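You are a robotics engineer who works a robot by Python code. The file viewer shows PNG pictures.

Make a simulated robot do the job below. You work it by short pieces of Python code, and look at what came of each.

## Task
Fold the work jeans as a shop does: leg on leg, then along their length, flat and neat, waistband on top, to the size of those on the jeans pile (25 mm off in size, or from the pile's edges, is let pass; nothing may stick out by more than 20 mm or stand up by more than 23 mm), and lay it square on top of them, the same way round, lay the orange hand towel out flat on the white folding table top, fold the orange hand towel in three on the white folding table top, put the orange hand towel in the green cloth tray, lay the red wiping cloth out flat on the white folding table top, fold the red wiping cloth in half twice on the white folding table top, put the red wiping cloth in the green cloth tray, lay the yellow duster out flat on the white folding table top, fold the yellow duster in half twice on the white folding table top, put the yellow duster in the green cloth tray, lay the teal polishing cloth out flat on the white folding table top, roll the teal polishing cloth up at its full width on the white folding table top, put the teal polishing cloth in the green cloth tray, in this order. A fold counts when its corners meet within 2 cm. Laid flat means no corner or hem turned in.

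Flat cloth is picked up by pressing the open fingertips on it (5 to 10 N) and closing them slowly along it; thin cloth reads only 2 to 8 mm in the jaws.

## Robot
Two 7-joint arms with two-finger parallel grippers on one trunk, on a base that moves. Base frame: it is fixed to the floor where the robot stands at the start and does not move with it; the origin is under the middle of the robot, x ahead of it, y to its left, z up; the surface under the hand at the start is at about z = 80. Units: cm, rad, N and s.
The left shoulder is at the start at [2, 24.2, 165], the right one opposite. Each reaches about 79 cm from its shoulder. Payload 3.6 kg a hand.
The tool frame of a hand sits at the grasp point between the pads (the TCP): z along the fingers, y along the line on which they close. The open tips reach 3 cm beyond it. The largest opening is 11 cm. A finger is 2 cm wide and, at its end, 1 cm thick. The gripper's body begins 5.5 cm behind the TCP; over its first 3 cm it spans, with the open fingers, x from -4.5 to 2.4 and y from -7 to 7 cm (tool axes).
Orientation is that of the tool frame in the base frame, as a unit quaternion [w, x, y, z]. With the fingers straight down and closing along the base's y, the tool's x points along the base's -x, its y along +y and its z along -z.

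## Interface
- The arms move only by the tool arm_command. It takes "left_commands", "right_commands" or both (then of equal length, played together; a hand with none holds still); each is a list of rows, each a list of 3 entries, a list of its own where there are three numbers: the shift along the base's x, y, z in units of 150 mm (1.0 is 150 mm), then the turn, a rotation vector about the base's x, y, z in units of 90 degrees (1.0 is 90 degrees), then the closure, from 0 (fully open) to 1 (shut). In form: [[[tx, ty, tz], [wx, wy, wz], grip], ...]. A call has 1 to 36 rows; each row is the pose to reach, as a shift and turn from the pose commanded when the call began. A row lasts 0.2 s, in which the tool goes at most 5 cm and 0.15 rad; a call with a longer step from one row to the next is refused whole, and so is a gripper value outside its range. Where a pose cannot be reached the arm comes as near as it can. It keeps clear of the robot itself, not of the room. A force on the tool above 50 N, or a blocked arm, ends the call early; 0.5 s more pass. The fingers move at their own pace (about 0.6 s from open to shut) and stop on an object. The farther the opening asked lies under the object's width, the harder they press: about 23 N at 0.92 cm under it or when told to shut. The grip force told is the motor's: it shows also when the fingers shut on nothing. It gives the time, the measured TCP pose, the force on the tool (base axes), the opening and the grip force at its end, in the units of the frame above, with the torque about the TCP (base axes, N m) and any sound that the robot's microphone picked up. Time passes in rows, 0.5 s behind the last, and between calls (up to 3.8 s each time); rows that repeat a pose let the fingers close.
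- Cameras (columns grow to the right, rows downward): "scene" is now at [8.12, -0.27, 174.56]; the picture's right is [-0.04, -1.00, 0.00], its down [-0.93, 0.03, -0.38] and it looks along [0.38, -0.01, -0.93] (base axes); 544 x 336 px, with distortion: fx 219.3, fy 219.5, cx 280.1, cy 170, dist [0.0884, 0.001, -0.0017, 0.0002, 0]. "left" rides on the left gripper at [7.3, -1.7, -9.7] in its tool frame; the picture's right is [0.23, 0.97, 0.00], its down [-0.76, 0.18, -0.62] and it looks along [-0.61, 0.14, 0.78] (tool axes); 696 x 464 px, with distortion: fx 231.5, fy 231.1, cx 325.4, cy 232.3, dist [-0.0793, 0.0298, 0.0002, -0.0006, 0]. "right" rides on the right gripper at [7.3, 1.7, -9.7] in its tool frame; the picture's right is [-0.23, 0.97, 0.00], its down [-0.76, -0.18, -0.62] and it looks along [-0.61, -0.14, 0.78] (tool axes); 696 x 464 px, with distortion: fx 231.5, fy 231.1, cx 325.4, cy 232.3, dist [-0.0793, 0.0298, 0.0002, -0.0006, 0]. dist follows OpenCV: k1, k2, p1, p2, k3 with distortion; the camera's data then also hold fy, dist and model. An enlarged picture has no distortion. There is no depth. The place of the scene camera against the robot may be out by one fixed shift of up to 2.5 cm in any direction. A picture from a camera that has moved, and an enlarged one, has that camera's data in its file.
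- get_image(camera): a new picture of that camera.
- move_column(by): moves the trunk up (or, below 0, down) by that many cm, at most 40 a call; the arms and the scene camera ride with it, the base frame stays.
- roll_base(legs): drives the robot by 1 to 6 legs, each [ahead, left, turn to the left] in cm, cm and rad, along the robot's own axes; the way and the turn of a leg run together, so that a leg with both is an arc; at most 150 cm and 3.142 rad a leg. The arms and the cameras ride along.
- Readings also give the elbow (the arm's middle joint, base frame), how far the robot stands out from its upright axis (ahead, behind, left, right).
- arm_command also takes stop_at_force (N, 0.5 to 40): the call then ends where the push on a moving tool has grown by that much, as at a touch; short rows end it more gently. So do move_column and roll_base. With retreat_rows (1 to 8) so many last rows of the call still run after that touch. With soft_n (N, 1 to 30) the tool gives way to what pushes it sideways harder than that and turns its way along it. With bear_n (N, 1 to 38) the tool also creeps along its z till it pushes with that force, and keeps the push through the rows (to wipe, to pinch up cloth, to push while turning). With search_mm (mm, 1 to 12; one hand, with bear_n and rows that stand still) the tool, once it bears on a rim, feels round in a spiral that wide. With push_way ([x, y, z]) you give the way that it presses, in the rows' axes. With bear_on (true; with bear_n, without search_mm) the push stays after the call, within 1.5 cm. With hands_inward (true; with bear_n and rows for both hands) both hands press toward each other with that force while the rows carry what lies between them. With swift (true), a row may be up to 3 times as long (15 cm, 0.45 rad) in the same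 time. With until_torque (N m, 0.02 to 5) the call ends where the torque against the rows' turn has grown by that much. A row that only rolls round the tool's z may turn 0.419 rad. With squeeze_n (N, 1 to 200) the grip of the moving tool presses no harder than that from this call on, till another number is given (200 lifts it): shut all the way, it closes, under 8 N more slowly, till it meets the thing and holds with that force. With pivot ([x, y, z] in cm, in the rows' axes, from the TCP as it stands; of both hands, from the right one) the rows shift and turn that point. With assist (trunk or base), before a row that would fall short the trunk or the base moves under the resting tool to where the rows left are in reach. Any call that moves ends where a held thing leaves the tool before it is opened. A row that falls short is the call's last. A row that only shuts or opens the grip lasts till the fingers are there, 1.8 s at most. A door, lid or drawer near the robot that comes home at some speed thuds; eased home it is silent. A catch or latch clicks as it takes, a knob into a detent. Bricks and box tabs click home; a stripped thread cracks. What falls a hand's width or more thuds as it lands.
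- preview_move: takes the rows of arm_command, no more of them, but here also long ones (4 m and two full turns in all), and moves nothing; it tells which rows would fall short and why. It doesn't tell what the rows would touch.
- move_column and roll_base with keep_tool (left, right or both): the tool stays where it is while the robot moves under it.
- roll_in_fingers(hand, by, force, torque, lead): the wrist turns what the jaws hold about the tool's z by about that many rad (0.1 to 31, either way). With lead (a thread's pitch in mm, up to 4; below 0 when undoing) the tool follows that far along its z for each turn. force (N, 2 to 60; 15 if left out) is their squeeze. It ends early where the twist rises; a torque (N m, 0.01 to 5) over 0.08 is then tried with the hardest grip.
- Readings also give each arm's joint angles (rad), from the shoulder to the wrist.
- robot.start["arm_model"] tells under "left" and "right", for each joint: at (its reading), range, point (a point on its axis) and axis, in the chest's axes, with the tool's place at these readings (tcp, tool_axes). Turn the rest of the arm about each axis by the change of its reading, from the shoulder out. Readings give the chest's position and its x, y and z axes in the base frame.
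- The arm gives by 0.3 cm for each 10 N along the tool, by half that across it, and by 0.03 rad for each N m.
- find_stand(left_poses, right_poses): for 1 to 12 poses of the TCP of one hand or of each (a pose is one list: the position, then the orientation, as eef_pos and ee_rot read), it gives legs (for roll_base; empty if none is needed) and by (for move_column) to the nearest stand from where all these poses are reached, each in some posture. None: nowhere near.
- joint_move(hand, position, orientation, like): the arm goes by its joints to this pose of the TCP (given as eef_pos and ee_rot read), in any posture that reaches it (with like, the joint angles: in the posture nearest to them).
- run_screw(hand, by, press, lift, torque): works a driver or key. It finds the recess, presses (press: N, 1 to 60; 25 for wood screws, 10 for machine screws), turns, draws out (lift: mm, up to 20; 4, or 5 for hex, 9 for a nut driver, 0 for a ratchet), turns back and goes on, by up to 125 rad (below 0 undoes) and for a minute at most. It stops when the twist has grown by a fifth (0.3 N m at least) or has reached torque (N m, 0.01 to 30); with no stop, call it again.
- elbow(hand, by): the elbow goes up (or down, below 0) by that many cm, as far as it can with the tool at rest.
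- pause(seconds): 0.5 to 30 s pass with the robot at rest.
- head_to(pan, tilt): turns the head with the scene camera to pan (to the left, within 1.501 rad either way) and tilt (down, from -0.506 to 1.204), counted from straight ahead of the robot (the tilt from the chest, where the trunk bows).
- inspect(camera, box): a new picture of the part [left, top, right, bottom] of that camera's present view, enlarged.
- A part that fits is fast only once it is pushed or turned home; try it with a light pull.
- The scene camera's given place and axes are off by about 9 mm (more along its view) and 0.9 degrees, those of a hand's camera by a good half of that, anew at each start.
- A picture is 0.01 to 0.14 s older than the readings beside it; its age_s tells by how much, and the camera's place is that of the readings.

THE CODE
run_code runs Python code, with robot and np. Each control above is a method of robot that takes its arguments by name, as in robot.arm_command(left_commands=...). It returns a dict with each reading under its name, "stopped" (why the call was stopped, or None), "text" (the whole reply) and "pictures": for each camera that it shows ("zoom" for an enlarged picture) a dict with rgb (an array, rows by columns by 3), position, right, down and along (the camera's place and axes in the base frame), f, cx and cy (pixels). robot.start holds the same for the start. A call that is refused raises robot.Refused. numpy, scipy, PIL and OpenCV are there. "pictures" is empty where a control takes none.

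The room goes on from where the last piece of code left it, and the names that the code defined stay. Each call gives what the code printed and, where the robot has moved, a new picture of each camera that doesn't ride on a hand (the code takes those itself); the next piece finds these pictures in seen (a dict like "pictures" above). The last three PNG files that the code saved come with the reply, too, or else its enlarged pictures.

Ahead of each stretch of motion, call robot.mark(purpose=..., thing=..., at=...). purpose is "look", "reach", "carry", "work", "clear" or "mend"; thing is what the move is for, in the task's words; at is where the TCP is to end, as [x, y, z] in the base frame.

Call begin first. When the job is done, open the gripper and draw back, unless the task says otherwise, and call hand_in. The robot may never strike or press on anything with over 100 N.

Request:
begin()

```text
The code runs in /workdir/runs/start0.
time_s: 0.0
left_eef_pos: [39.36, 11.93, 117.17]
left_ee_rot: [0.0, 0.0, 1.0, 0.0]
left_contact_force: [0.3, 0.2, 0.7]
left_moment: [0.0, -0.02, 0.0]
left_opening: 11.0
left_grip_force: 0.0
left_joint angles: [0.232, -0.079, -0.304, 1.452, 0.712, -2.098, 1.028]
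left_elbow: [11.76, 20.69, 135.43]
right_eef_pos: [36.6, -18.83, 114.73]
right_ee_rot: [0.0, 0.0, 1.0, 0.0]
right_contact_force: [0.4, 0.2, -0.7]
right_moment: [0.0, -0.01, -0.01]
right_opening: 10.97
right_grip_force: 0.0
right_joint angles: [0.108, 0.038, -0.209, 1.555, 0.738, -2.032, 0.888]
right_elbow: [8.33, -24.76, 134.04]
trunk travel left (down, up): [-76.3, 0.0]
robot x, y, heading: [-0.36, -0.02, 0.002]
stands out: [45.2, 27.0, 29.9, 30.2]
chest position: [0.04, -0.05, 164.9]
chest axes: [[1.0, 0.0, 0.0007], [0.0, 1.0, 0.0], [-0.0007, 0.0, 1.0]]
head pan, tilt: [-0.037, 1.185]
at 0 s; pictures: scene
```

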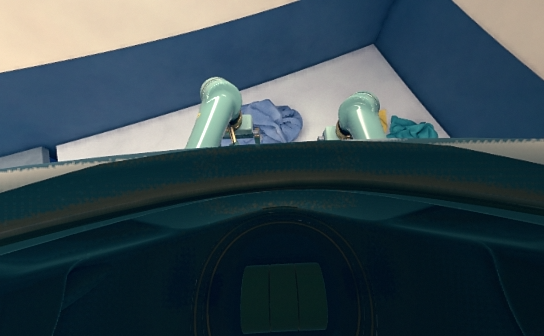

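```python
import json, os
from PIL import Image
print(os.getcwd())
s=robot.start
for k,v in s.items():
    if k not in('pictures','text'): print(k, v)
def save(p,name,scale=1):
    im=Image.fromarray(np.asarray(p['rgb']).astype(np.uint8))
    if scale!=1: im=im.resize((int(im.width*scale),int(im.height*scale)),Image.LANCZOS)
    im.save(name)
L=robot.get_image(camera='left'); R=robot.get_image(camera='right')
print(L.keys())
for r in (L,R):
    for k,p in r['pictures'].items():
        print(k,{a:b for a,b in p.items() if a!='rgb'})
        save(p,k+'.png',1.5)
```

```text
/workdir/runs/start0
stopped None
time_s 0.0
left_eef_pos [39.36, 11.93, 117.17]
left_ee_rot [0.0, 0.0, 1.0, 0.0]
left_contact_force [0.3, 0.2, 0.7]
left_moment [0.0, -0.02, 0.0]
left_opening 11.0
left_grip_force 0.0
left_joint angles [0.232, -0.079, -0.304, 1.452, 0.712, -2.098, 1.028]
left_elbow [11.76, 20.69, 135.43]
right_eef_pos [36.6, -18.83, 114.73]
right_ee_rot [0.0, 0.0, 1.0, 0.0]
right_contact_force [0.4, 0.2, -0.7]
right_moment [0.0, -0.01, -0.01]
right_opening 10.97
right_grip_force 0.0
right_joint angles [0.108, 0.038, -0.209, 1.555, 0.738, -2.032, 0.888]
right_elbow [8.33, -24.76, 134.04]
trunk travel left (down, up) [-76.3, 0.0]
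robot x, y, heading [-0.36, -0.02, 0.002]
stands out [45.2, 27.0, 29.9, 30.2]
chest position [0.04, -0.05, 164.9]
chest axes [[1.0, 0.0, 0.0007], [0.0, 1.0, 0.0], [-0.0007, 0.0, 1.0]]
head pan, tilt [-0.037, 1.185]
arm_model {'left': {'at': [0.23178, -0.07889, -0.30386, 1.45194, 0.71157, -2.09736, 1.02835], 'range': [[-1.15192, 2.96706], [-0.40143, 2.56563], [-2.56563, 2.56563], [0.03491, 2.51327], [-2.86234, 2.86234], [-2.86234, 2.86234], [-3.00197, 3.00197]], 'point': [[1.95, 17.37, 0.03], [1.95, 24.18, 0.03], [4.1, 23.44, -9.06], [11.8, 20.85, -29.54], [20.84, 17.91, -31.27], [39.33, 11.92, -28.81], [39.32, 11.92, -34.31]], 'axis': [[0.0, -1.0, 0.0], [0.9732, 0.0, 0.23], [-0.2293, 0.0789, 0.9702], [-0.3085, -0.9512, 0.0044], [-0.9439, 0.3055, -0.1256], [-0.7412, -0.4467, 0.5011], [0.0011, 0.0001, 1.0]], 'slides': [False, False, False, False, False, False, False], 'tcp': [39.3, 11.92, -47.81], 'tool_axes': [[-1.0, 0.0003, 0.0011], [0.0003, 1.0, -0.0001], [-0.0011, -0.0001, -1.0]]}, 'right': {'at': [0.10769, 0.03857, -0.20979, 1.55544, 0.7388, -2.03087, 0.88837], 'range': [[-1.15192, 2.96706], [-0.40143, 2.56563], [-2.56563, 2.56563], [0.03491, 2.51327], [-2.86234, 2.86234], [-2.86234, 2.86234], [-3.00197, 3.00197]], 'point': [[1.95, -17.36, 0.03], [1.95, -24.17, 0.03], [2.96, -24.53, -9.27], [8.15, -24.76, -30.68], [17.4, -22.97, -32.83], [36.49, -18.9, -31.22], [36.49, -18.9, -36.72]], 'axis': [[0.0, -1.0, 0.0], [-0.9942, 0.0, -0.1077], [0.1077, -0.0385, -0.9934], [0.2031, -0.9773, 0.0599], [0.9748, 0.2076, 0.0821], [0.6716, -0.5462, -0.5007], [-0.0007, 0.0, -1.0]], 'slides': [False, False, False, False, False, False, False], 'tcp': [36.48, -18.9, -50.22], 'tool_axes': [[-1.0, 0.0001, 0.0007], [0.0001, 1.0, 0.0001], [-0.0007, 0.0, -1.0]]}}
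dict_keys(['stopped', 'text', 'taken', 'pictures'])
left {'position': array([ 32.21,  10.25, 126.86]), 'right': array([-2.277e-01,  9.737e-01,  2.000e-04]), 'down': array([0.7617, 0.1779, 0.6231]), 'along': array([ 0.6066,  0.142 , -0.7822]), 'f': 231.5, 'cx': 325.4, 'cy': 232.3, 'fy': 231.1, 'dist': array([-0.0793,  0.0298,  0.0002, -0.0006,  0.    ]), 'model': 'radial', 'age_s': 0.097}
right {'position': array([ 29.21, -17.18, 124.38]), 'right': array([ 0.2277,  0.9737, -0.0013]), 'down': array([ 0.7624, -0.1775,  0.6222]), 'along': array([ 0.6056, -0.1427, -0.7828]), 'f': 231.5, 'cx': 325.4, 'cy': 232.3, 'fy': 231.1, 'dist': array([-0.0793,  0.0298,  0.0002, -0.0006,  0.    ]), 'model': 'radial', 'age_s': 0.111}
at 0 s; pictures: left.png, right.png
```

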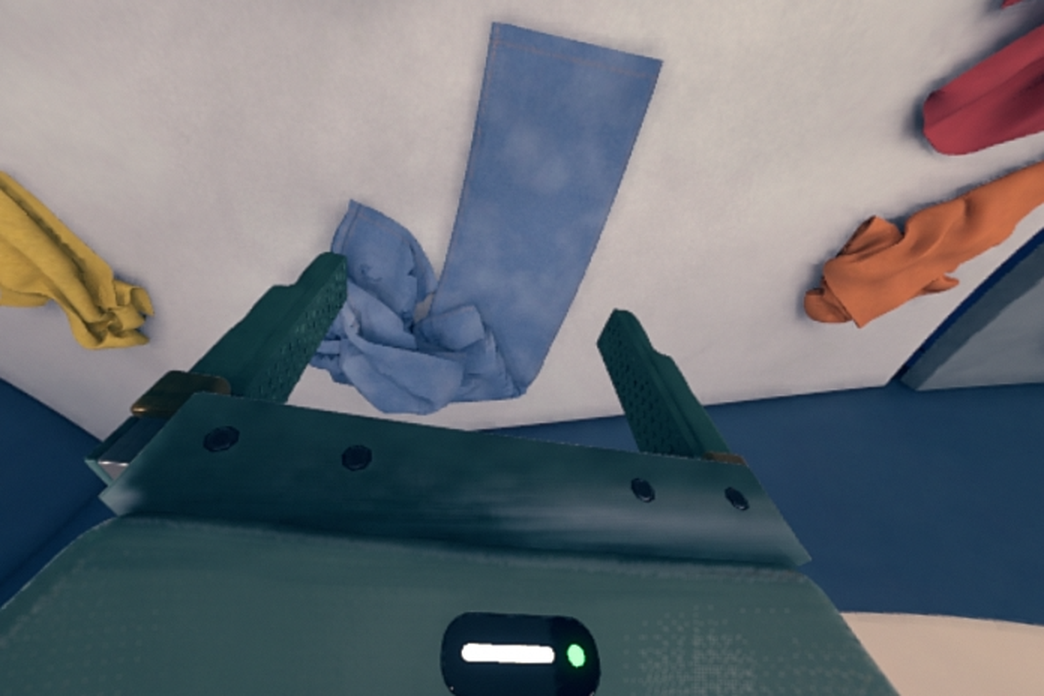

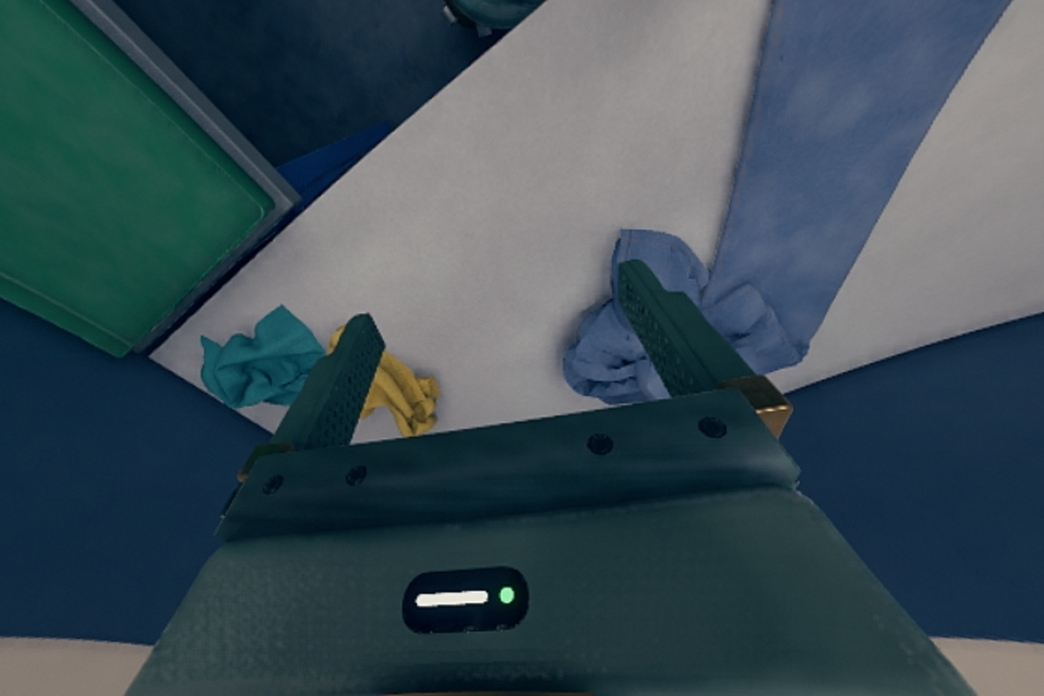

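```python
import cv2
from PIL import ImageDraw
from scipy.spatial.transform import Rotation as Rot
def proj(p,P):
    P=np.asarray(P,float); d=P-np.asarray(p['position'])
    z=d@np.asarray(p['along']); x=d@np.asarray(p['right'])/z; y=d@np.asarray(p['down'])/z
    r2=x*x+y*y
    if p.get('dist') is not None:
        k1,k2,p1,p2,k3=p['dist']
        f=1+k1*r2+k2*r2**2+k3*r2**3
        x,y=x*f+2*p1*x*y+p2*(r2+2*x*x), y*f+p1*(r2+2*y*y)+2*p2*x*y
    u=p['f']*x+p['cx']; v=p.get('fy',p['f'])*y+p['cy']
    bad=(z<=0.5)|(r2>6)
    u=np.where(bad,-1e4,u); v=np.where(bad,-1e4,v)
    return np.stack([u,v],-1)
def ray(p,u,v):
    xd=(u-p['cx'])/p['f']; yd=(v-p['cy'])/p.get('fy',p['f']); x,y=xd,yd
    if p.get('dist') is not None:
        k1,k2,p1,p2,k3=p['dist']
        for _ in range(50):
            r2=x*x+y*y; f=1+k1*r2+k2*r2**2+k3*r2**3
            x=(xd-2*p1*x*y-p2*(r2+2*x*x))/f; y=(yd-p1*(r2+2*y*y)-2*p2*x*y)/f
    d=np.asarray(p['along'])+x*np.asarray(p['right'])+y*np.asarray(p['down'])
    return d/np.linalg.norm(d)
def back(p,u,v,z=80):
    d=ray(p,u,v); o=np.asarray(p['position']); return o+d*(z-o[2])/d[2]
def tri(obs):
    A=np.zeros((3,3)); b=np.zeros(3)
    for p,u,v in obs:
        d=ray(p,u,v); M=np.eye(3)-np.outer(d,d); A+=M; b+=M@np.asarray(p['position'])
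    X=np.linalg.solve(A,b)
    return X,[np.linalg.norm(np.cross(X-p['position'],ray(p,u,v))) for p,u,v in obs]
def top(p,xr=(-20,130),yr=(-100,120),z=80,s=5,grid=10):
    # base frame top view: up=+x, left=+y
    xs=np.arange(xr[1],xr[0],-1/s); ys=np.arange(yr[1],yr[0],-1/s)
    X,Y=np.meshgrid(xs,ys,indexing='ij')
    uv=proj(p,np.stack([X,Y,np.full_like(X,z)],-1)).astype(np.float32)
    im=cv2.remap(np.asarray(p['rgb']).astype(np.uint8),uv[...,0],uv[...,1],cv2.INTER_CUBIC)
    im=Image.fromarray(im); d=ImageDraw.Draw(im,'RGBA')
    if grid:
        for x in range(int(np.ceil(xr[0]/grid))*grid,int(xr[1])+1,grid):
            r=(xr[1]-x)*s; d.line([(0,r),(im.width,r)],fill=(255,255,0,60)); d.text((2,r),str(x),fill=(255,255,0,255))
        for y in range(int(np.ceil(yr[0]/grid))*grid,int(yr[1])+1,grid):
            c=(yr[1]-y)*s; d.line([(c,0),(c,im.height)],fill=(255,255,0,60)); d.text((c+2,2),str(y),fill=(255,255,0,255))
    return im
pl=L['pictures']['left']; pr=R['pictures']['right']; ps=robot.start['pictures']['scene']
print({a:b for a,b in ps.items() if a!='rgb'})
top(pl).save('tl.png'); top(pr).save('tr.png'); top(ps).save('ts.png')
```

```text
{'position': array([  8.12,  -0.27, 174.56]), 'right': array([-0.0367, -0.9993,  0.    ]), 'down': array([-0.9259,  0.034 , -0.3761]), 'along': array([ 0.3759, -0.0138, -0.9266]), 'f': 219.3, 'cx': 280.1, 'cy': 170.0, 'fy': 219.5, 'dist': array([ 0.0884,  0.001 , -0.0017,  0.0002,  0.    ]), 'model': 'radial', 'age_s': 0.103}
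at 0 s; pictures: tl.png, tr.png, ts.png
```

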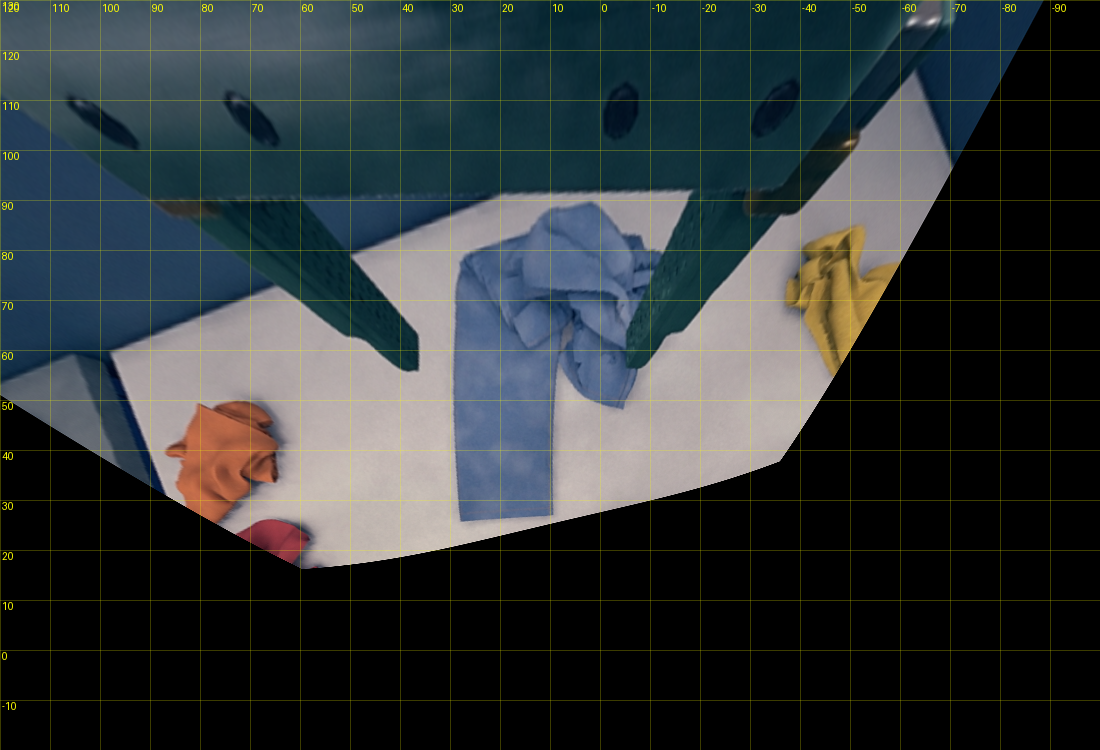

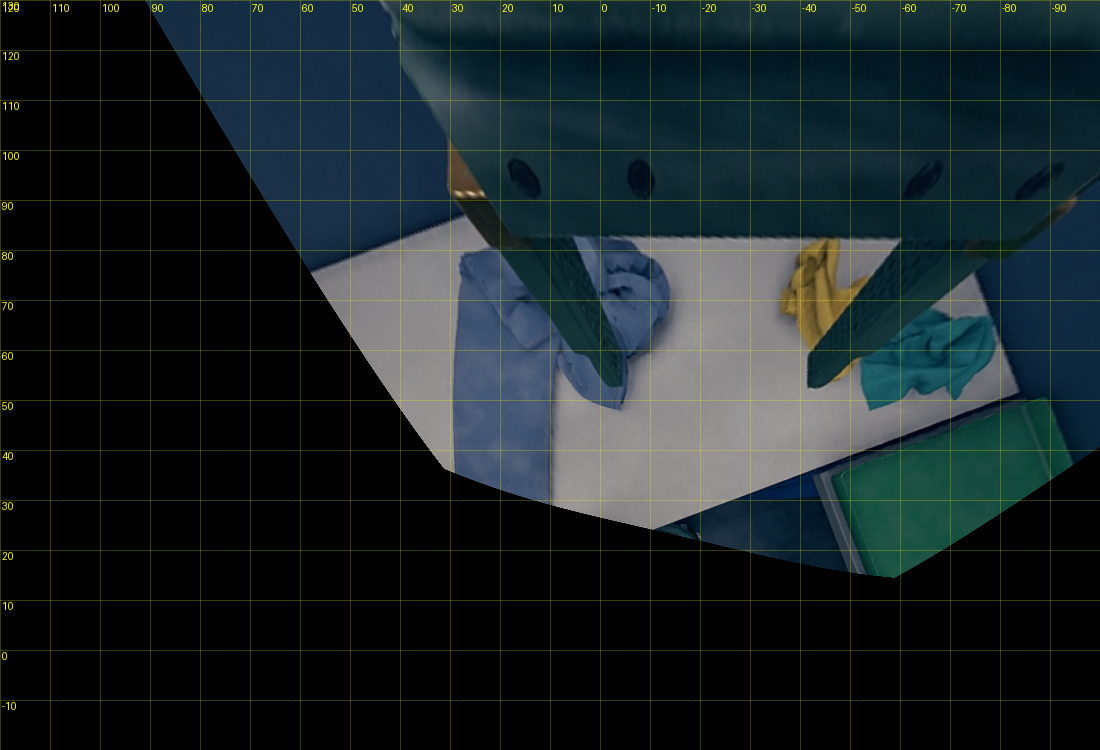

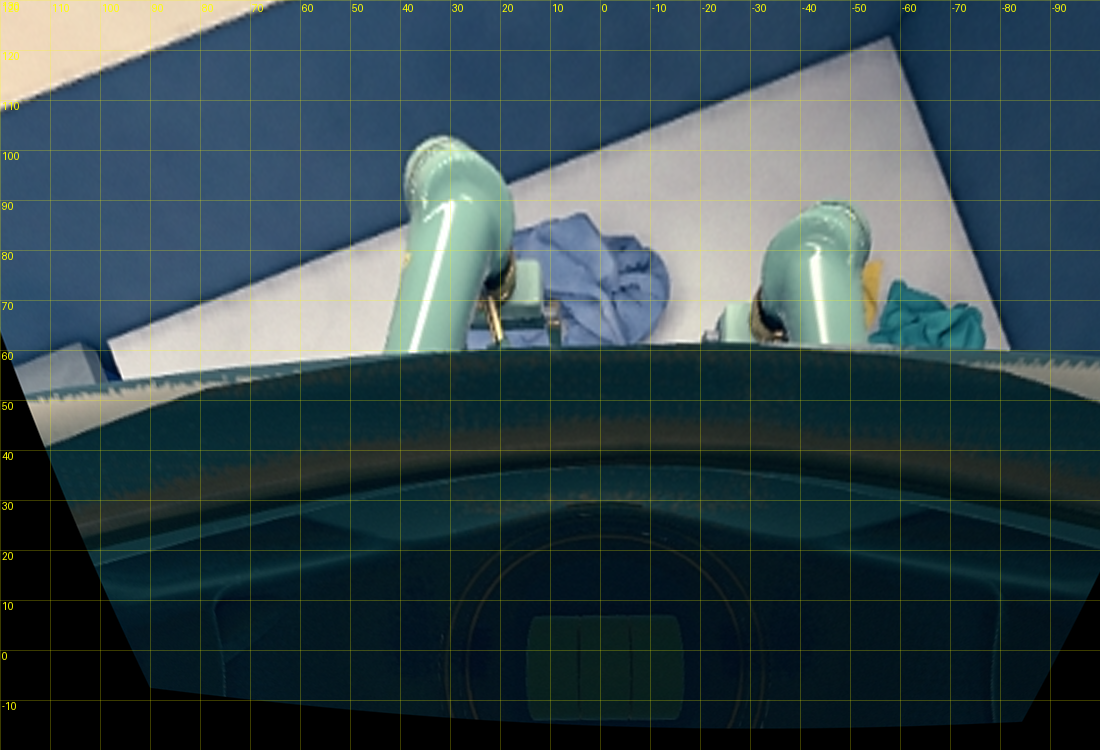

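```python
robot.mark(purpose='look',thing='jeans pile',at=[39.4,11.9,117.2])
r=robot.head_to(pan=1.35,tilt=0.75)
print(r['text'])
p=r['pictures'].get('scene') or robot.get_image(camera='scene')['pictures']['scene']
ps1=p
save(p,'s.png',2); top(p,xr=(-80,100),yr=(0,200)).save('ts.png')
```

```text
time_s: 1.9
left_eef_pos: [39.36, 11.93, 117.17]
left_ee_rot: [0.0, 0.0, 1.0, 0.0]
left_contact_force: [0.8, 1.1, -0.8]
left_moment: [0.01, 0.01, 0.0]
left_opening: 11.0
left_grip_force: 0.1
left_joint angles: [0.232, -0.079, -0.304, 1.452, 0.712, -2.098, 1.028]
left_elbow: [11.76, 20.69, 135.43]
right_eef_pos: [36.6, -18.83, 114.73]
right_ee_rot: [0.0, 0.0, 1.0, 0.0]
right_contact_force: [-0.1, -0.1, 0.6]
right_moment: [0.02, -0.02, 0.0]
right_opening: 10.97
right_grip_force: 0.0
right_joint angles: [0.108, 0.038, -0.209, 1.555, 0.738, -2.032, 0.888]
right_elbow: [8.33, -24.76, 134.04]
trunk travel left (down, up): [-76.3, 0.0]
robot x, y, heading: [-0.36, -0.02, 0.002]
stands out: [45.2, 27.0, 29.9, 30.2]
chest position: [0.04, -0.04, 164.9]
chest axes: [[1.0, 0.0, 0.0007], [0.0, 1.0, 0.0], [-0.0007, 0.0, 1.0]]
head pan, tilt: [1.349, 0.749]
at 2 s; pictures: scene, s.png, ts.png
```

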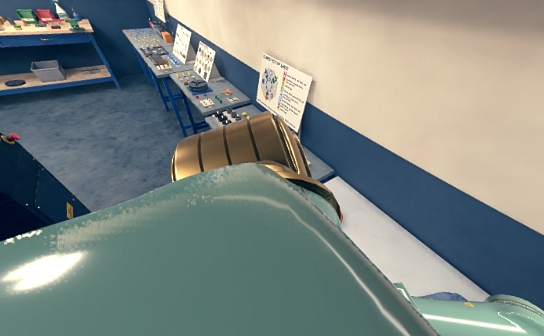

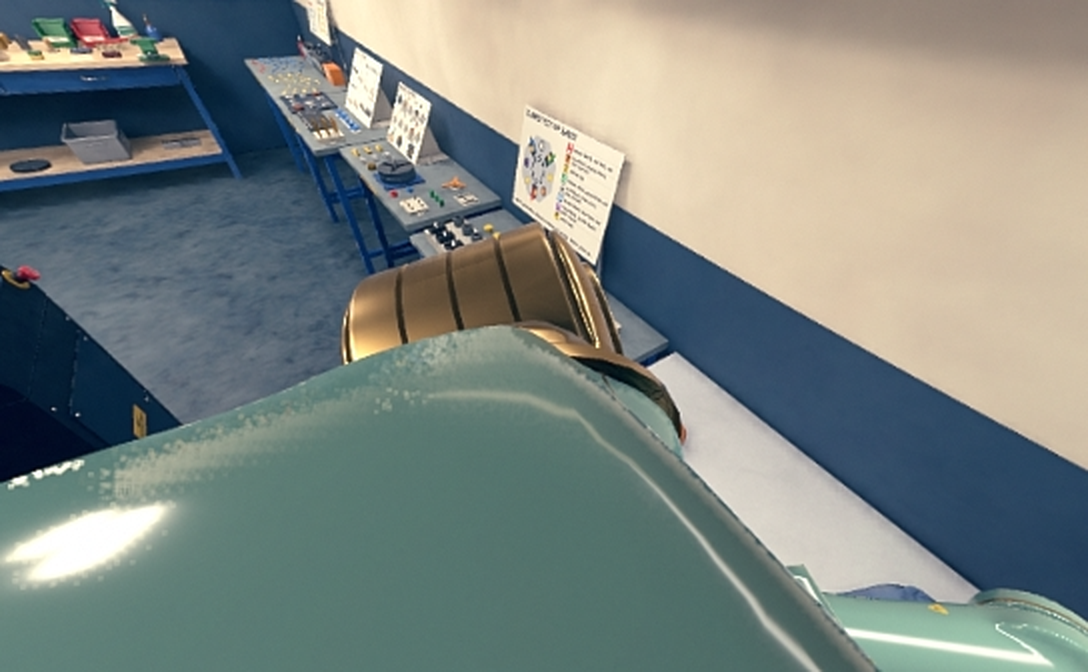

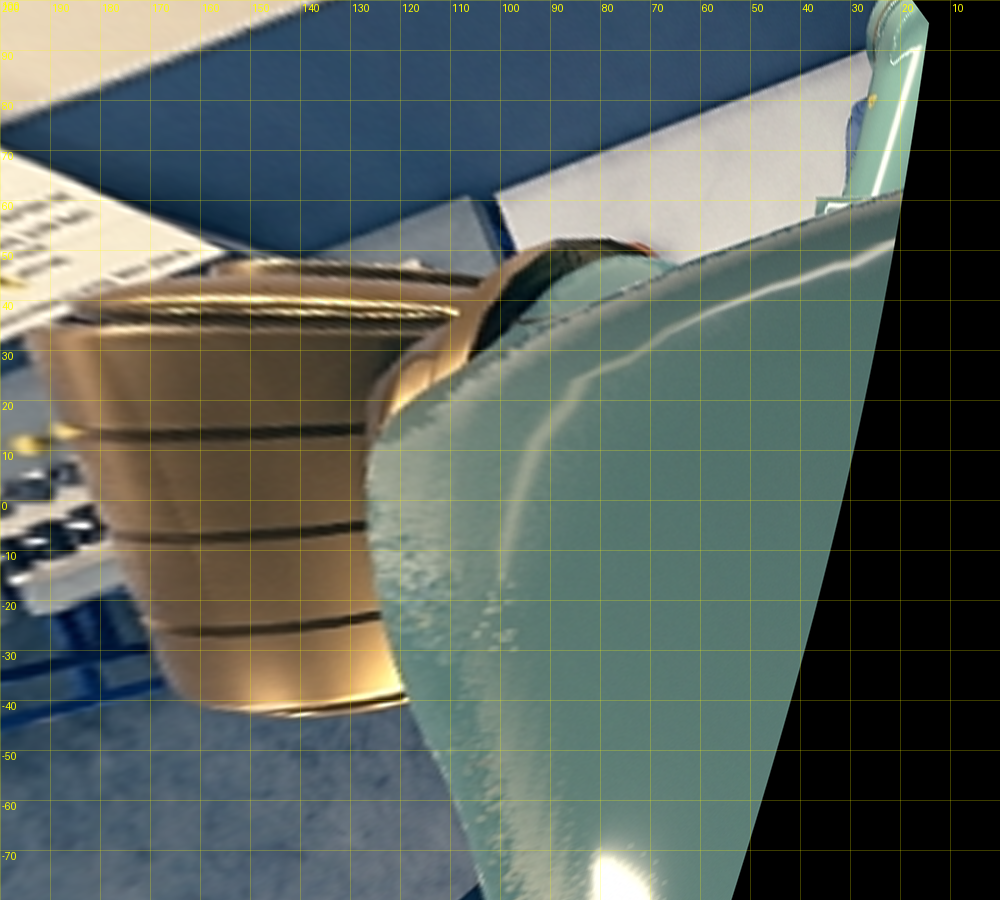

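```python
robot.mark(purpose='look',thing='jeans pile',at=[39.4,11.9,117.2])
r=robot.head_to(pan=-1.45,tilt=0.6)
p=r['pictures'].get('scene') or robot.get_image(camera='scene')['pictures']['scene']
ps2=p
save(p,'s.png',2)
def qdown(yaw=0):
    q=(Rot.from_euler('z',yaw)*Rot.from_quat([0,1,0,0])).as_quat(); return [q[3],q[0],q[1],q[2]]
print(robot.find_stand(left_poses=[[45,40,82]+qdown(0.37)],right_poses=[[60,0,82]+qdown(0.37)])['text'])
print(robot.find_stand(left_poses=[[40,20,82]+qdown(0)],right_poses=[[40,-20,82]+qdown(0)])['text'])
print(robot.find_stand(left_poses=[[70,20,82]+qdown(0)],right_poses=[[70,-20,82]+qdown(0)])['text'])
```

```text
legs: [[7.5, 0.0, 0.0], [0.0, 0.0, 0.262]]
by: -50.0
legs: []
by: -40.0
legs: [[15.0, -15.0, 0.0]]
by: -50.0
at 5 s; pictures: scene, s.png
```

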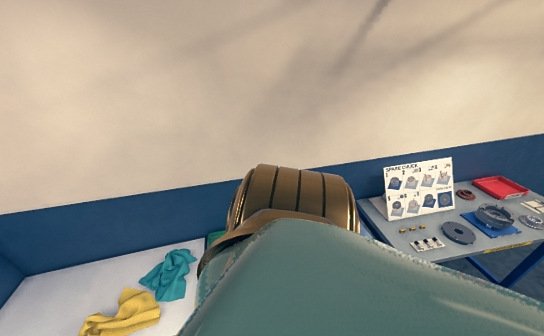

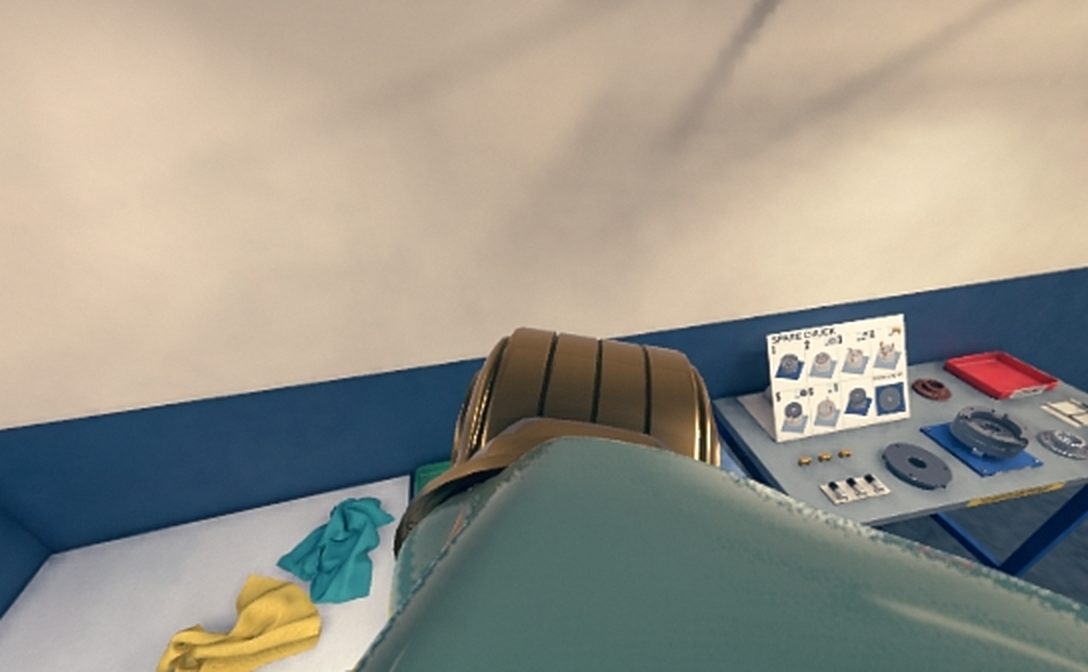

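```python
def zoom(cam,box):
    r=robot.inspect(camera=cam,box=[int(b) for b in box]); return r['pictures']['zoom']
z1=zoom('left',[190,115,380,290]); print({a:b for a,b in z1.items() if a!='rgb'}, z1['rgb'].shape)
z2=zoom('right',[360,135,560,285]); print(z2['rgb'].shape)
z3=zoom('left',[300,0,460,107])
save(z1,'z1.png',1.5); save(z2,'z2.png',1.5); save(z3,'z3.png',1.2)
```

```text
{'position': array([ 32.21,  10.25, 126.86]), 'right': array([-2.277e-01,  9.737e-01,  2.000e-04]), 'down': array([0.7617, 0.1779, 0.6231]), 'along': array([ 0.6066,  0.142 , -0.7822]), 'f': 586.2, 'cx': 455.3, 'cy': 309.2, 'age_s': 0.113} (460, 696, 3)
(460, 696, 3)
at 5 s; pictures: z1.png, z2.png, z3.png
```

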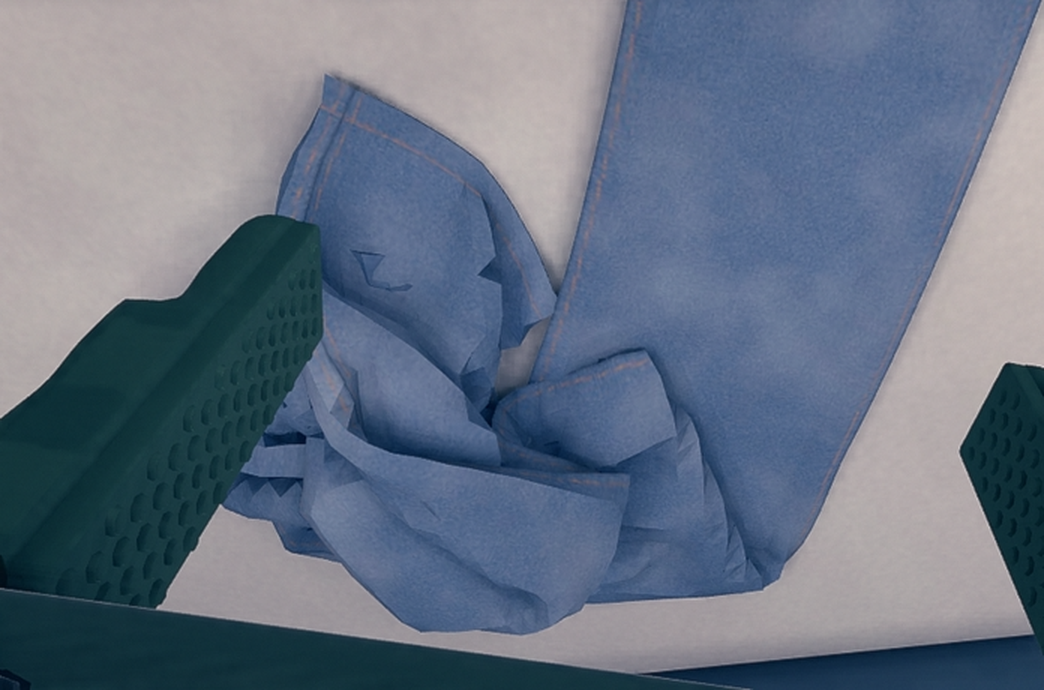

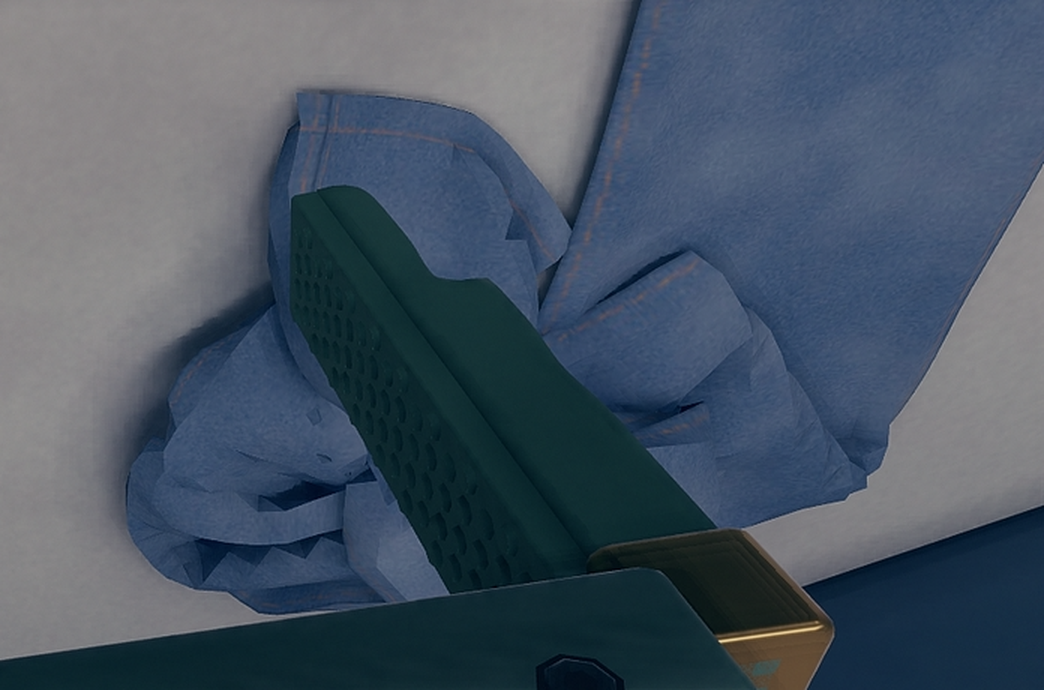

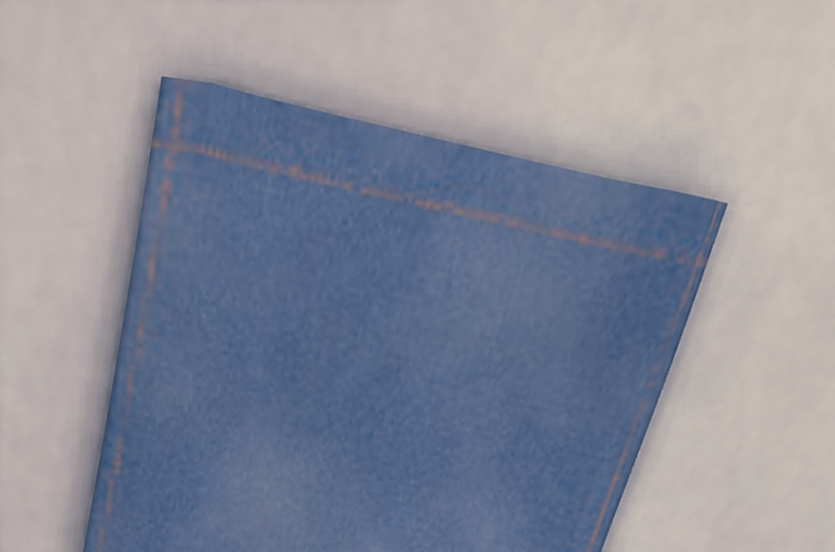

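```python
# table edges from the hand cameras
A=back(pl,886/1.5,385/1.5); B=back(pr,148/1.5,355/1.5); C=back(pr,548/1.5,0); D=back(pr,1043/1.5,312/1.5); E=back(pl,480/1.5,430/1.5)
print(A,B,C,D,E)
print('near edge ang',np.arctan2(B[0]-C[0],C[1]-B[1]),'far',np.arctan2(E[0]-A[0],A[1]-E[1]))
print('hem B corner',tri([(z1,326/1.5,73/1.5),(z2,298/1.5,92/1.5)]))
for z in (0,80,100): print('machine',z,back(ps1,14,137,z),back(ps1,90,211,z))
ST=dict(r)
def q2R(q): return Rot.from_quat([q[1],q[2],q[3],q[0]])
def R2q(R):
    q=R.as_quat(); return [float(q[3]),float(q[0]),float(q[1]),float(q[2])]
# FK / IK model
AM=robot.start['arm_model']
def fk(h,q):
    m=AM[h]; R=np.eye(3); t=np.zeros(3); pts=[]
    for i in range(7):
        a=np.array(m['axis'][i]); a/=np.linalg.norm(a); p=np.array(m['point'][i])
        pts.append(R@p+t)
        Ri=Rot.from_rotvec(a*(q[i]-m['at'][i])).as_matrix()
        t=R@(p-Ri@p)+t; R=R@Ri
    T=np.array(m['tool_axes']).T
    return R@np.array(m['tcp'])+t, R@T, pts
print(fk('left',AM['left']['at'])[:2])
print(np.array(AM['left']['tool_axes']))
```

```text
[59.51701317 98.44600399 80.        ] [ 51.48845868 -83.45174234  80.        ] [ 24.23450062 -10.30311882  80.        ] [75.67741989 58.10790649 80.        ] [90.64652446 22.14958288 80.        ]
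near edge ang 0.3566502682431872 far 0.38739026912173263
hem B corner (array([47.80018014, -4.20296191, 80.7126044 ]), [np.float64(0.11073630208263417), np.float64(0.1107363020826566)])
machine 0 [-268.43685846  330.43934626    0.        ] [-142.66502304  181.73743386    0.        ]
machine 80 [-146.65317137  187.25133069   80.        ] [-77.22125887 105.16094745  80.        ]
machine 100 [-116.2072496  151.4543268  100.       ] [-60.86031783  86.01682584 100.        ]
(array([ 39.3 ,  11.92, -47.81]), array([[-1.0e+00,  3.0e-04, -1.1e-03],
       [ 3.0e-04,  1.0e+00, -1.0e-04],
       [ 1.1e-03, -1.0e-04, -1.0e+00]]))
[[-1.0e+00  3.0e-04  1.1e-03]
 [ 3.0e-04  1.0e+00 -1.0e-04]
 [-1.1e-03 -1.0e-04 -1.0e+00]]
at 5 s; pictures: none, as the robot has not moved
```

```python
TH=0.365
RW=Rot.from_euler('z',TH)
def w2b(p): return RW.apply(np.asarray(p,float))
def b2w(p): return RW.inv().apply(np.asarray(p,float))
RD=Rot.from_quat([0,1,0,0])
def ori(yaw=0,pitch=0,roll=0):
    # table frame, degrees. yaw about z; pitch>0 tips fingers away from camera side (forward); roll>0 tips fingers to the hand's left
    return Rot.from_euler('z',yaw,degrees=True)*Rot.from_euler('y',-pitch,degrees=True)*Rot.from_euler('x',roll,degrees=True)*RD
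def lean(dirdeg,tilt,yaw):
    # fingers tipped by tilt toward table direction dirdeg, after a yaw
    a=np.radians(dirdeg); ax=np.array([np.sin(a),-np.cos(a),0])
    return Rot.from_rotvec(ax*np.radians(tilt))*ori(yaw)
GR={'left':0.0,'right':0.0}
def cur(h): return b2w(ST[h+'_eef_pos']), RW.inv()*q2R(ST[h+'_ee_rot'])
def upd(r):
    for k,v in r.items():
        if k not in('pictures',): ST[k]=v
    return r
def status():
    for h in('left','right'):
        p,R=cur(h); M=R.as_matrix()
        print(h,'p',np.round(p,1),'z',np.round(M[:,2],2),'y',np.round(M[:,1],2),'F',np.round(b2w(ST[h+'_contact_force']),1),'open',ST[h+'_opening'],'gf',ST[h+'_grip_force'],'q',np.round(ST[h+'_joint angles'],2),'elb',np.round(b2w(ST[h+'_elbow'])))
    x,y,a=ST['robot x, y, heading']
    print('base',np.round(b2w([x,y,0])[:2],1),round(a-TH,3),'chest',np.round(b2w(ST['chest position']),1),'stands',ST['stands out'],'t',ST['time_s'],'stopped',ST['stopped'])
def seg(p0,R0,g0,p1,R1,g1,n):
    dR=(R1*R0.inv()).as_rotvec()
    return [(p0+(p1-p0)*s,Rot.from_rotvec(dR*s)*R0,g0+(g1-g0)*s) for s in np.arange(1,n+1)/n]
def plan(wps,step=4.0,astep=0.13,start=None):
    # wps: list of dict(left=(p,R,g),right=(p,R,g),step=..,n=..); None entries keep
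    hands=[h for h in('left','right') if any(h in w for w in wps)]
    s={h:(start[h] if start else cur(h)+(GR[h],)) for h in hands}; rows={h:[] for h in hands}
    for w in wps:
        t={}; n=w.get('n',1)
        for h in hands:
            e=tuple(w.get(h,()))+(None,)*3
            t[h]=(s[h][0] if e[0] is None else np.asarray(e[0],float), s[h][1] if e[1] is None else e[1], s[h][2] if e[2] is None else e[2])
            n=max(n,int(np.ceil(np.linalg.norm(t[h][0]-s[h][0])/w.get('step',step)-1e-6)),int(np.ceil((t[h][1]*s[h][1].inv()).magnitude()/w.get('astep',astep)-1e-6)))
        for h in hands: rows[h]+=seg(*s[h],*t[h],n); s[h]=t[h]
    return rows
def tocmd(h,rows,ref=None):
    p0,R0=ref or cur(h)
    return [[(w2b(p-p0)/15).tolist(),(w2b((R*R0.inv()).as_rotvec())/(np.pi/2)).tolist(),float(np.clip(g,0,1))] for p,R,g in rows]
def play(rows,quiet=False,**kw):
    n=len(next(iter(rows.values()))); k=int(np.ceil(n/36)); m=int(np.ceil(n/k)); r=None
    for i in range(0,n,m):
        a={h+'_commands':tocmd(h,rows[h][i:i+m]) for h in rows}
        r=upd(robot.arm_command(**a,**kw))
        for h in rows: GR[h]=rows[h][min(i+m,n)-1][2]
        extra=[l for l in r['text'].split('\n') if not any(l.startswith(k) for k in('time_s','left_','right_','trunk tr','robot x','stands out','chest ','head pan'))]
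        if extra and any(e.strip() for e in extra): print('  >',' | '.join(extra))
        if r['stopped']: break
        bad=[h for h in rows if np.linalg.norm(cur(h)[0]-rows[h][min(i+m,n)-1][0])>3 and 'bear_n' not in kw]
        if bad: print('OFF',bad); break
    if not quiet: status()
    return r
def go(*wps,step=4.0,astep=0.13,**kw): return play(plan(list(wps),step,astep),**kw)
def prev(*wps):
    rows=plan(list(wps),step=12,astep=0.5)
    print(robot.preview_move(**{h+'_commands':tocmd(h,rows[h]) for h in rows})['text'])
def mark(purpose,thing,at): robot.mark(purpose=purpose,thing=thing,at=[round(float(x),1) for x in w2b(at)])
def W(p):
    q=dict(p)
    for k in('position','right','down','along'): q[k]=b2w(p[k])
    return q
def pic(cam): return W(robot.get_image(camera=cam)['pictures'][cam])
def zoom(cam,box): return W(robot.inspect(camera=cam,box=[int(b) for b in box])['pictures']['zoom'])
status()
prev(dict(right=([-5,-50,122],ori(-90),0)))
prev(dict(right=([5,-50,122],ori(-110,10),0)))
```

```text
left p [ 41.   -2.9 117.2] z [ 0.  0. -1.] y [0.36 0.93 0.  ] F [-0.4 -0.2 -1. ] open 11.0 gf 0.1 q [ 0.23 -0.08 -0.3   1.45  0.71 -2.1   1.03] elb [ 18.  15. 135.]
right p [ 27.5 -30.7 114.7] z [ 0.  0. -1.] y [0.36 0.93 0.  ] F [-0.5 -0.4 -0.5] open 10.97 gf 0.1 q [ 0.11  0.04 -0.21  1.56  0.74 -2.03  0.89] elb [ -1. -26. 134.]
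base [-0.3  0.1] -0.363 chest [ 0.000e+00 -1.000e-01  1.649e+02] stands [45.2, 27.0, 29.9, 30.2] t 4.8 stopped None
every row is in reach
every row is in reach
at 5 s; pictures: scene
```

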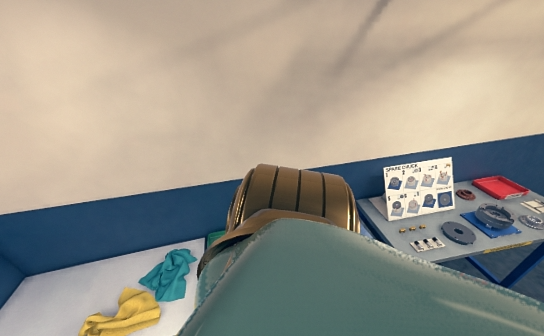

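```python
print(back(W(ps2),365,232,84), back(W(ps2),356,200,80), back(W(ps2),425,265,80))
mark('look','jeans pile',[0,-52,122])
go(dict(right=([0,-52,122],ori(-100,0),0)))
pA=pic('right'); save(pA,'a.png',1.5); top(pA,xr=(-90,50),yr=(-120,-20),s=6).save('t.png')
```

```text
[-66.20402645 -79.19548185  84.        ] [ -77.89796439 -107.02920352   80.        ] [-85.35256803 -58.41612144  80.        ]
  > right joints allow a turn about the tool's z of: [1.222, -4.887]
left p [ 41.   -2.9 117.2] z [-0.  0. -1.] y [ 0.36  0.93 -0.  ] F [ 0.1  0.3 -0.5] open 11.0 gf 0.1 q [ 0.23 -0.08 -0.3   1.45  0.71 -2.1   1.03] elb [ 18.  15. 135.]
right p [ -0.2 -52.1 122.1] z [ 0.01  0.   -1.  ] y [ 0.98 -0.17  0.01] F [ 0.   0.6 -0.4] open 10.97 gf 0.1 q [-0.14  0.05  0.88  1.97  1.13 -2.48  1.53] elb [-10. -26. 134.]
base [-0.3  0.1] -0.363 chest [  0.   -0.  164.9] stands [45.2, 27.0, 29.9, 54.1] t 7.5 stopped None
at 7 s; pictures: scene, a.png, t.png
```

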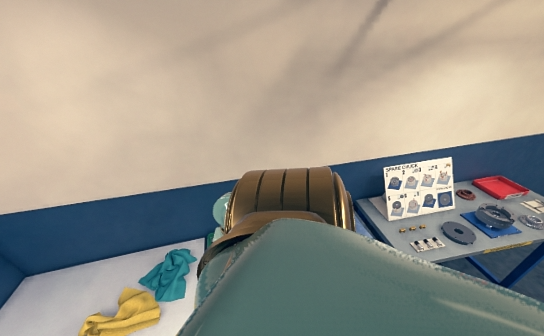

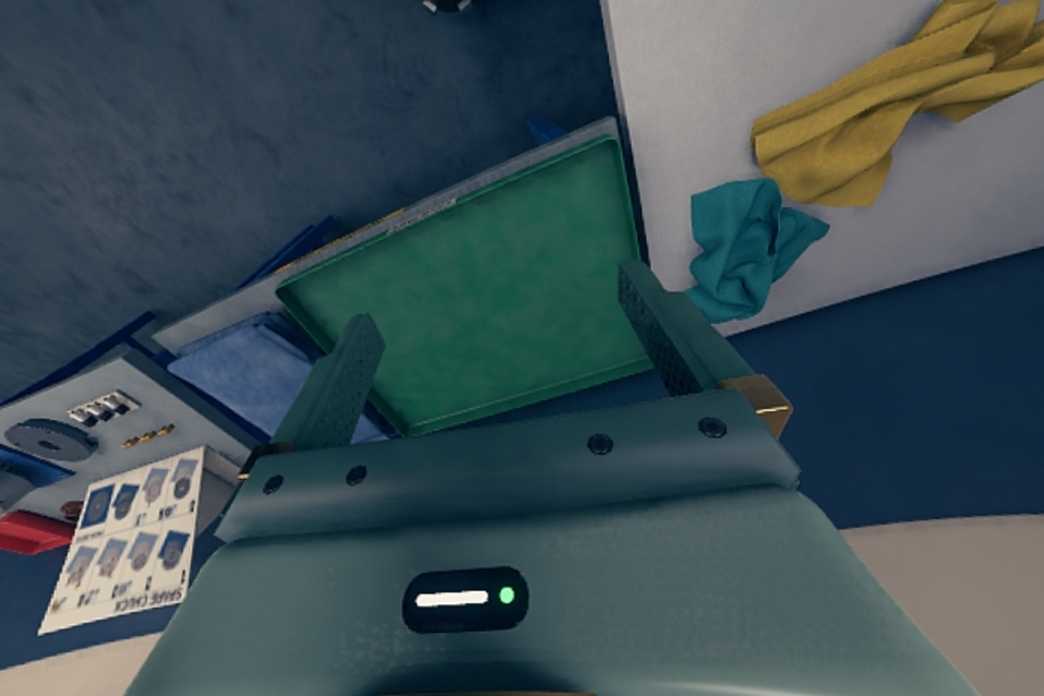

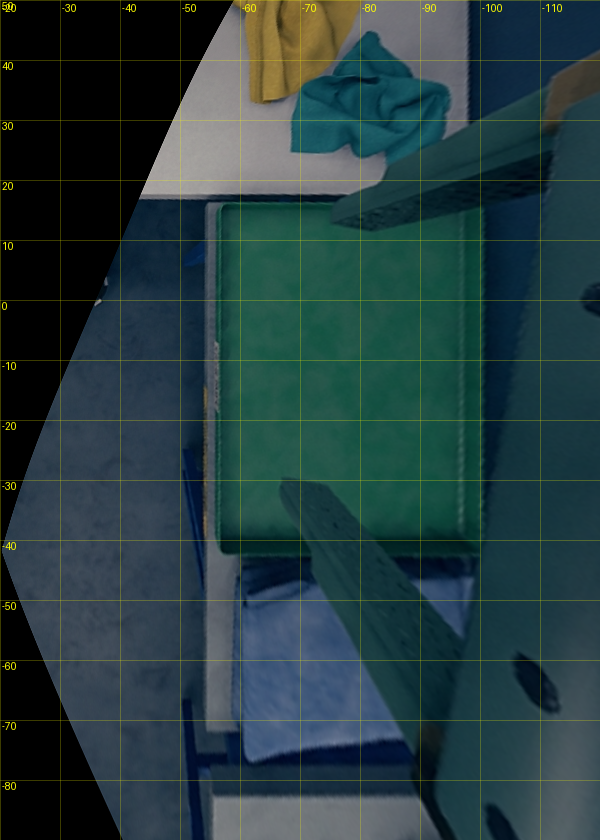

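```python
zA=zoom('right',[90,185,270,305]); save(zA,'zA.png',1.5)
zT=zoom('right',[170,60,470,300]); save(zT,'zT.png',1.5)
prev(dict(right=([-25,-58,125],ori(-140,10),0)))
prev(dict(right=([-35,-58,125],ori(-125,10),0)))
prev(dict(right=([-42,-58,128],ori(-120,10),0)))
```

```text
every row is in reach
every row is in reach
every row is in reach
at 7 s; pictures: scene, zA.png, zT.png
```

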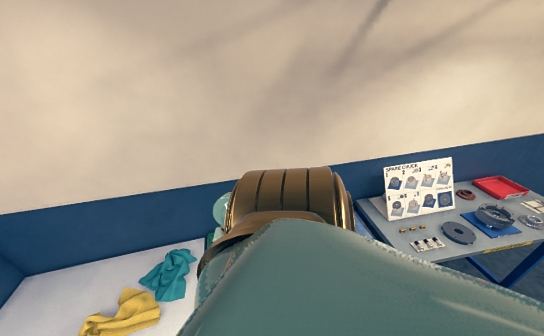

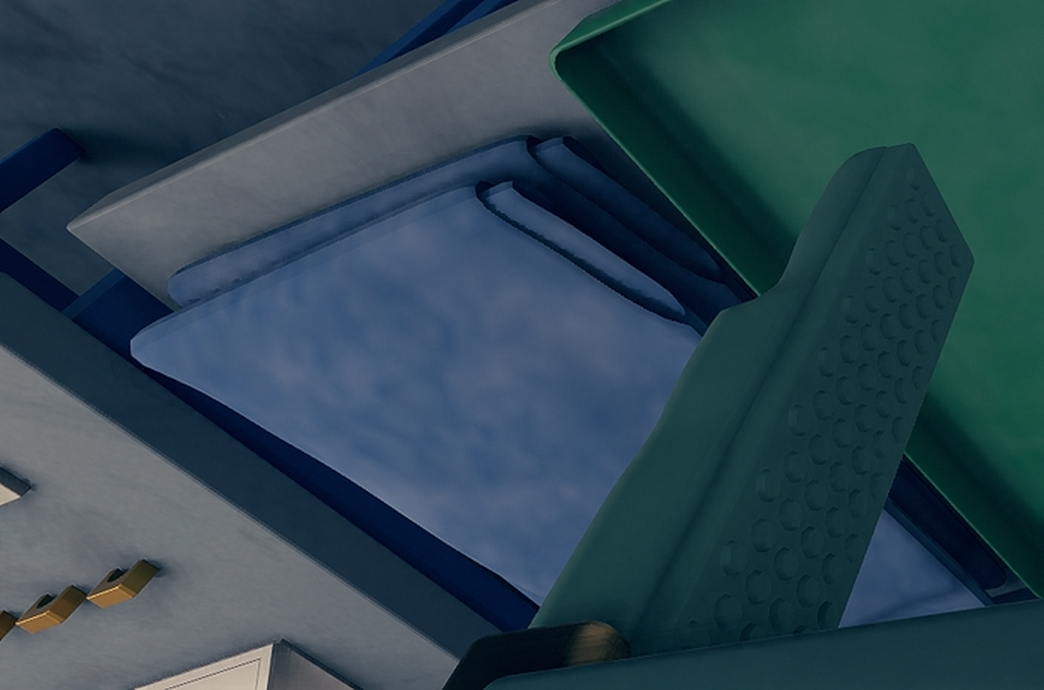

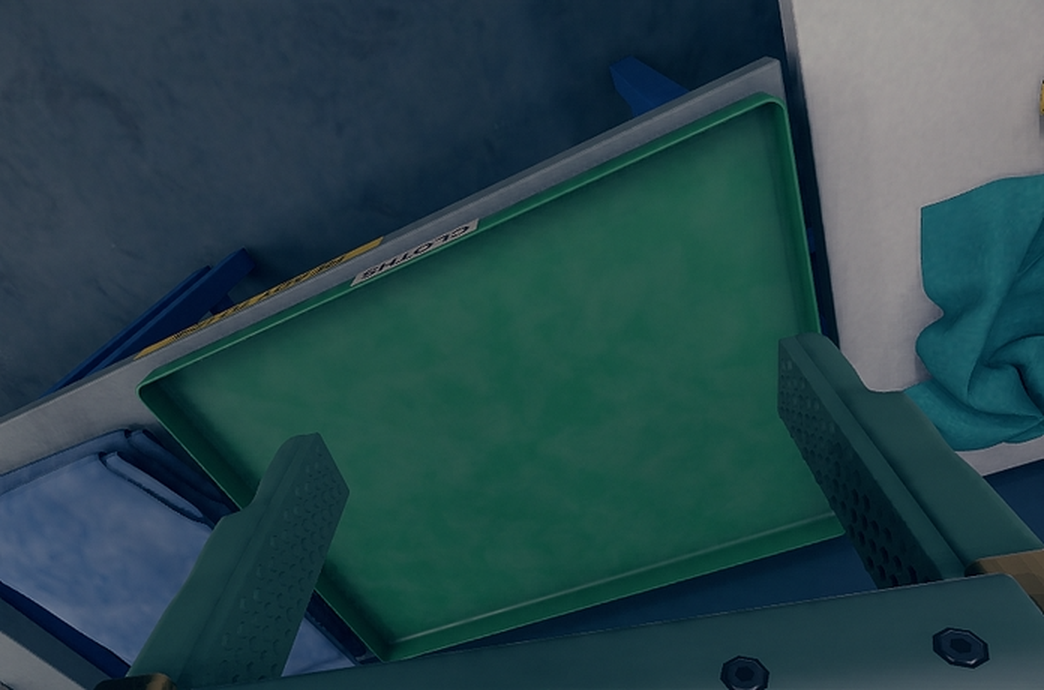

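```python
mark('look','jeans pile',[-42,-62,124])
prev(dict(right=([-42,-62,124],ori(-120,3),0)))
go(dict(right=([-42,-62,124],ori(-120,3),0)))
pB=pic('right'); save(pB,'a.png',1.5); top(pB,xr=(-85,-25),yr=(-110,-45),z=86,s=12,grid=5).save('t.png')
```

```text
every row is in reach
  > right joints allow a turn about the tool's z of: [2.967, -3.665]
left p [ 41.   -2.9 117.2] z [ 0.  0. -1.] y [0.36 0.93 0.  ] F [-0.6 -0.2  0. ] open 11.0 gf 0.1 q [ 0.23 -0.08 -0.3   1.45  0.71 -2.1   1.03] elb [ 18.  15. 135.]
right p [-41.9 -62.  123.9] z [-0.03 -0.04 -1.  ] y [ 0.87 -0.5  -0.  ] F [-0.2 -0.   0.3] open 10.97 gf 0.1 q [-0.65  0.56  1.63  0.98  1.19 -1.84  0.68] elb [-28. -36. 145.]
base [-0.3  0.1] -0.363 chest [-1.00e-01 -1.00e-01  1.65e+02] stands [45.2, 27.0, 29.8, 77.3] t 10.1 stopped None
at 10 s; pictures: scene, a.png, t.png
```

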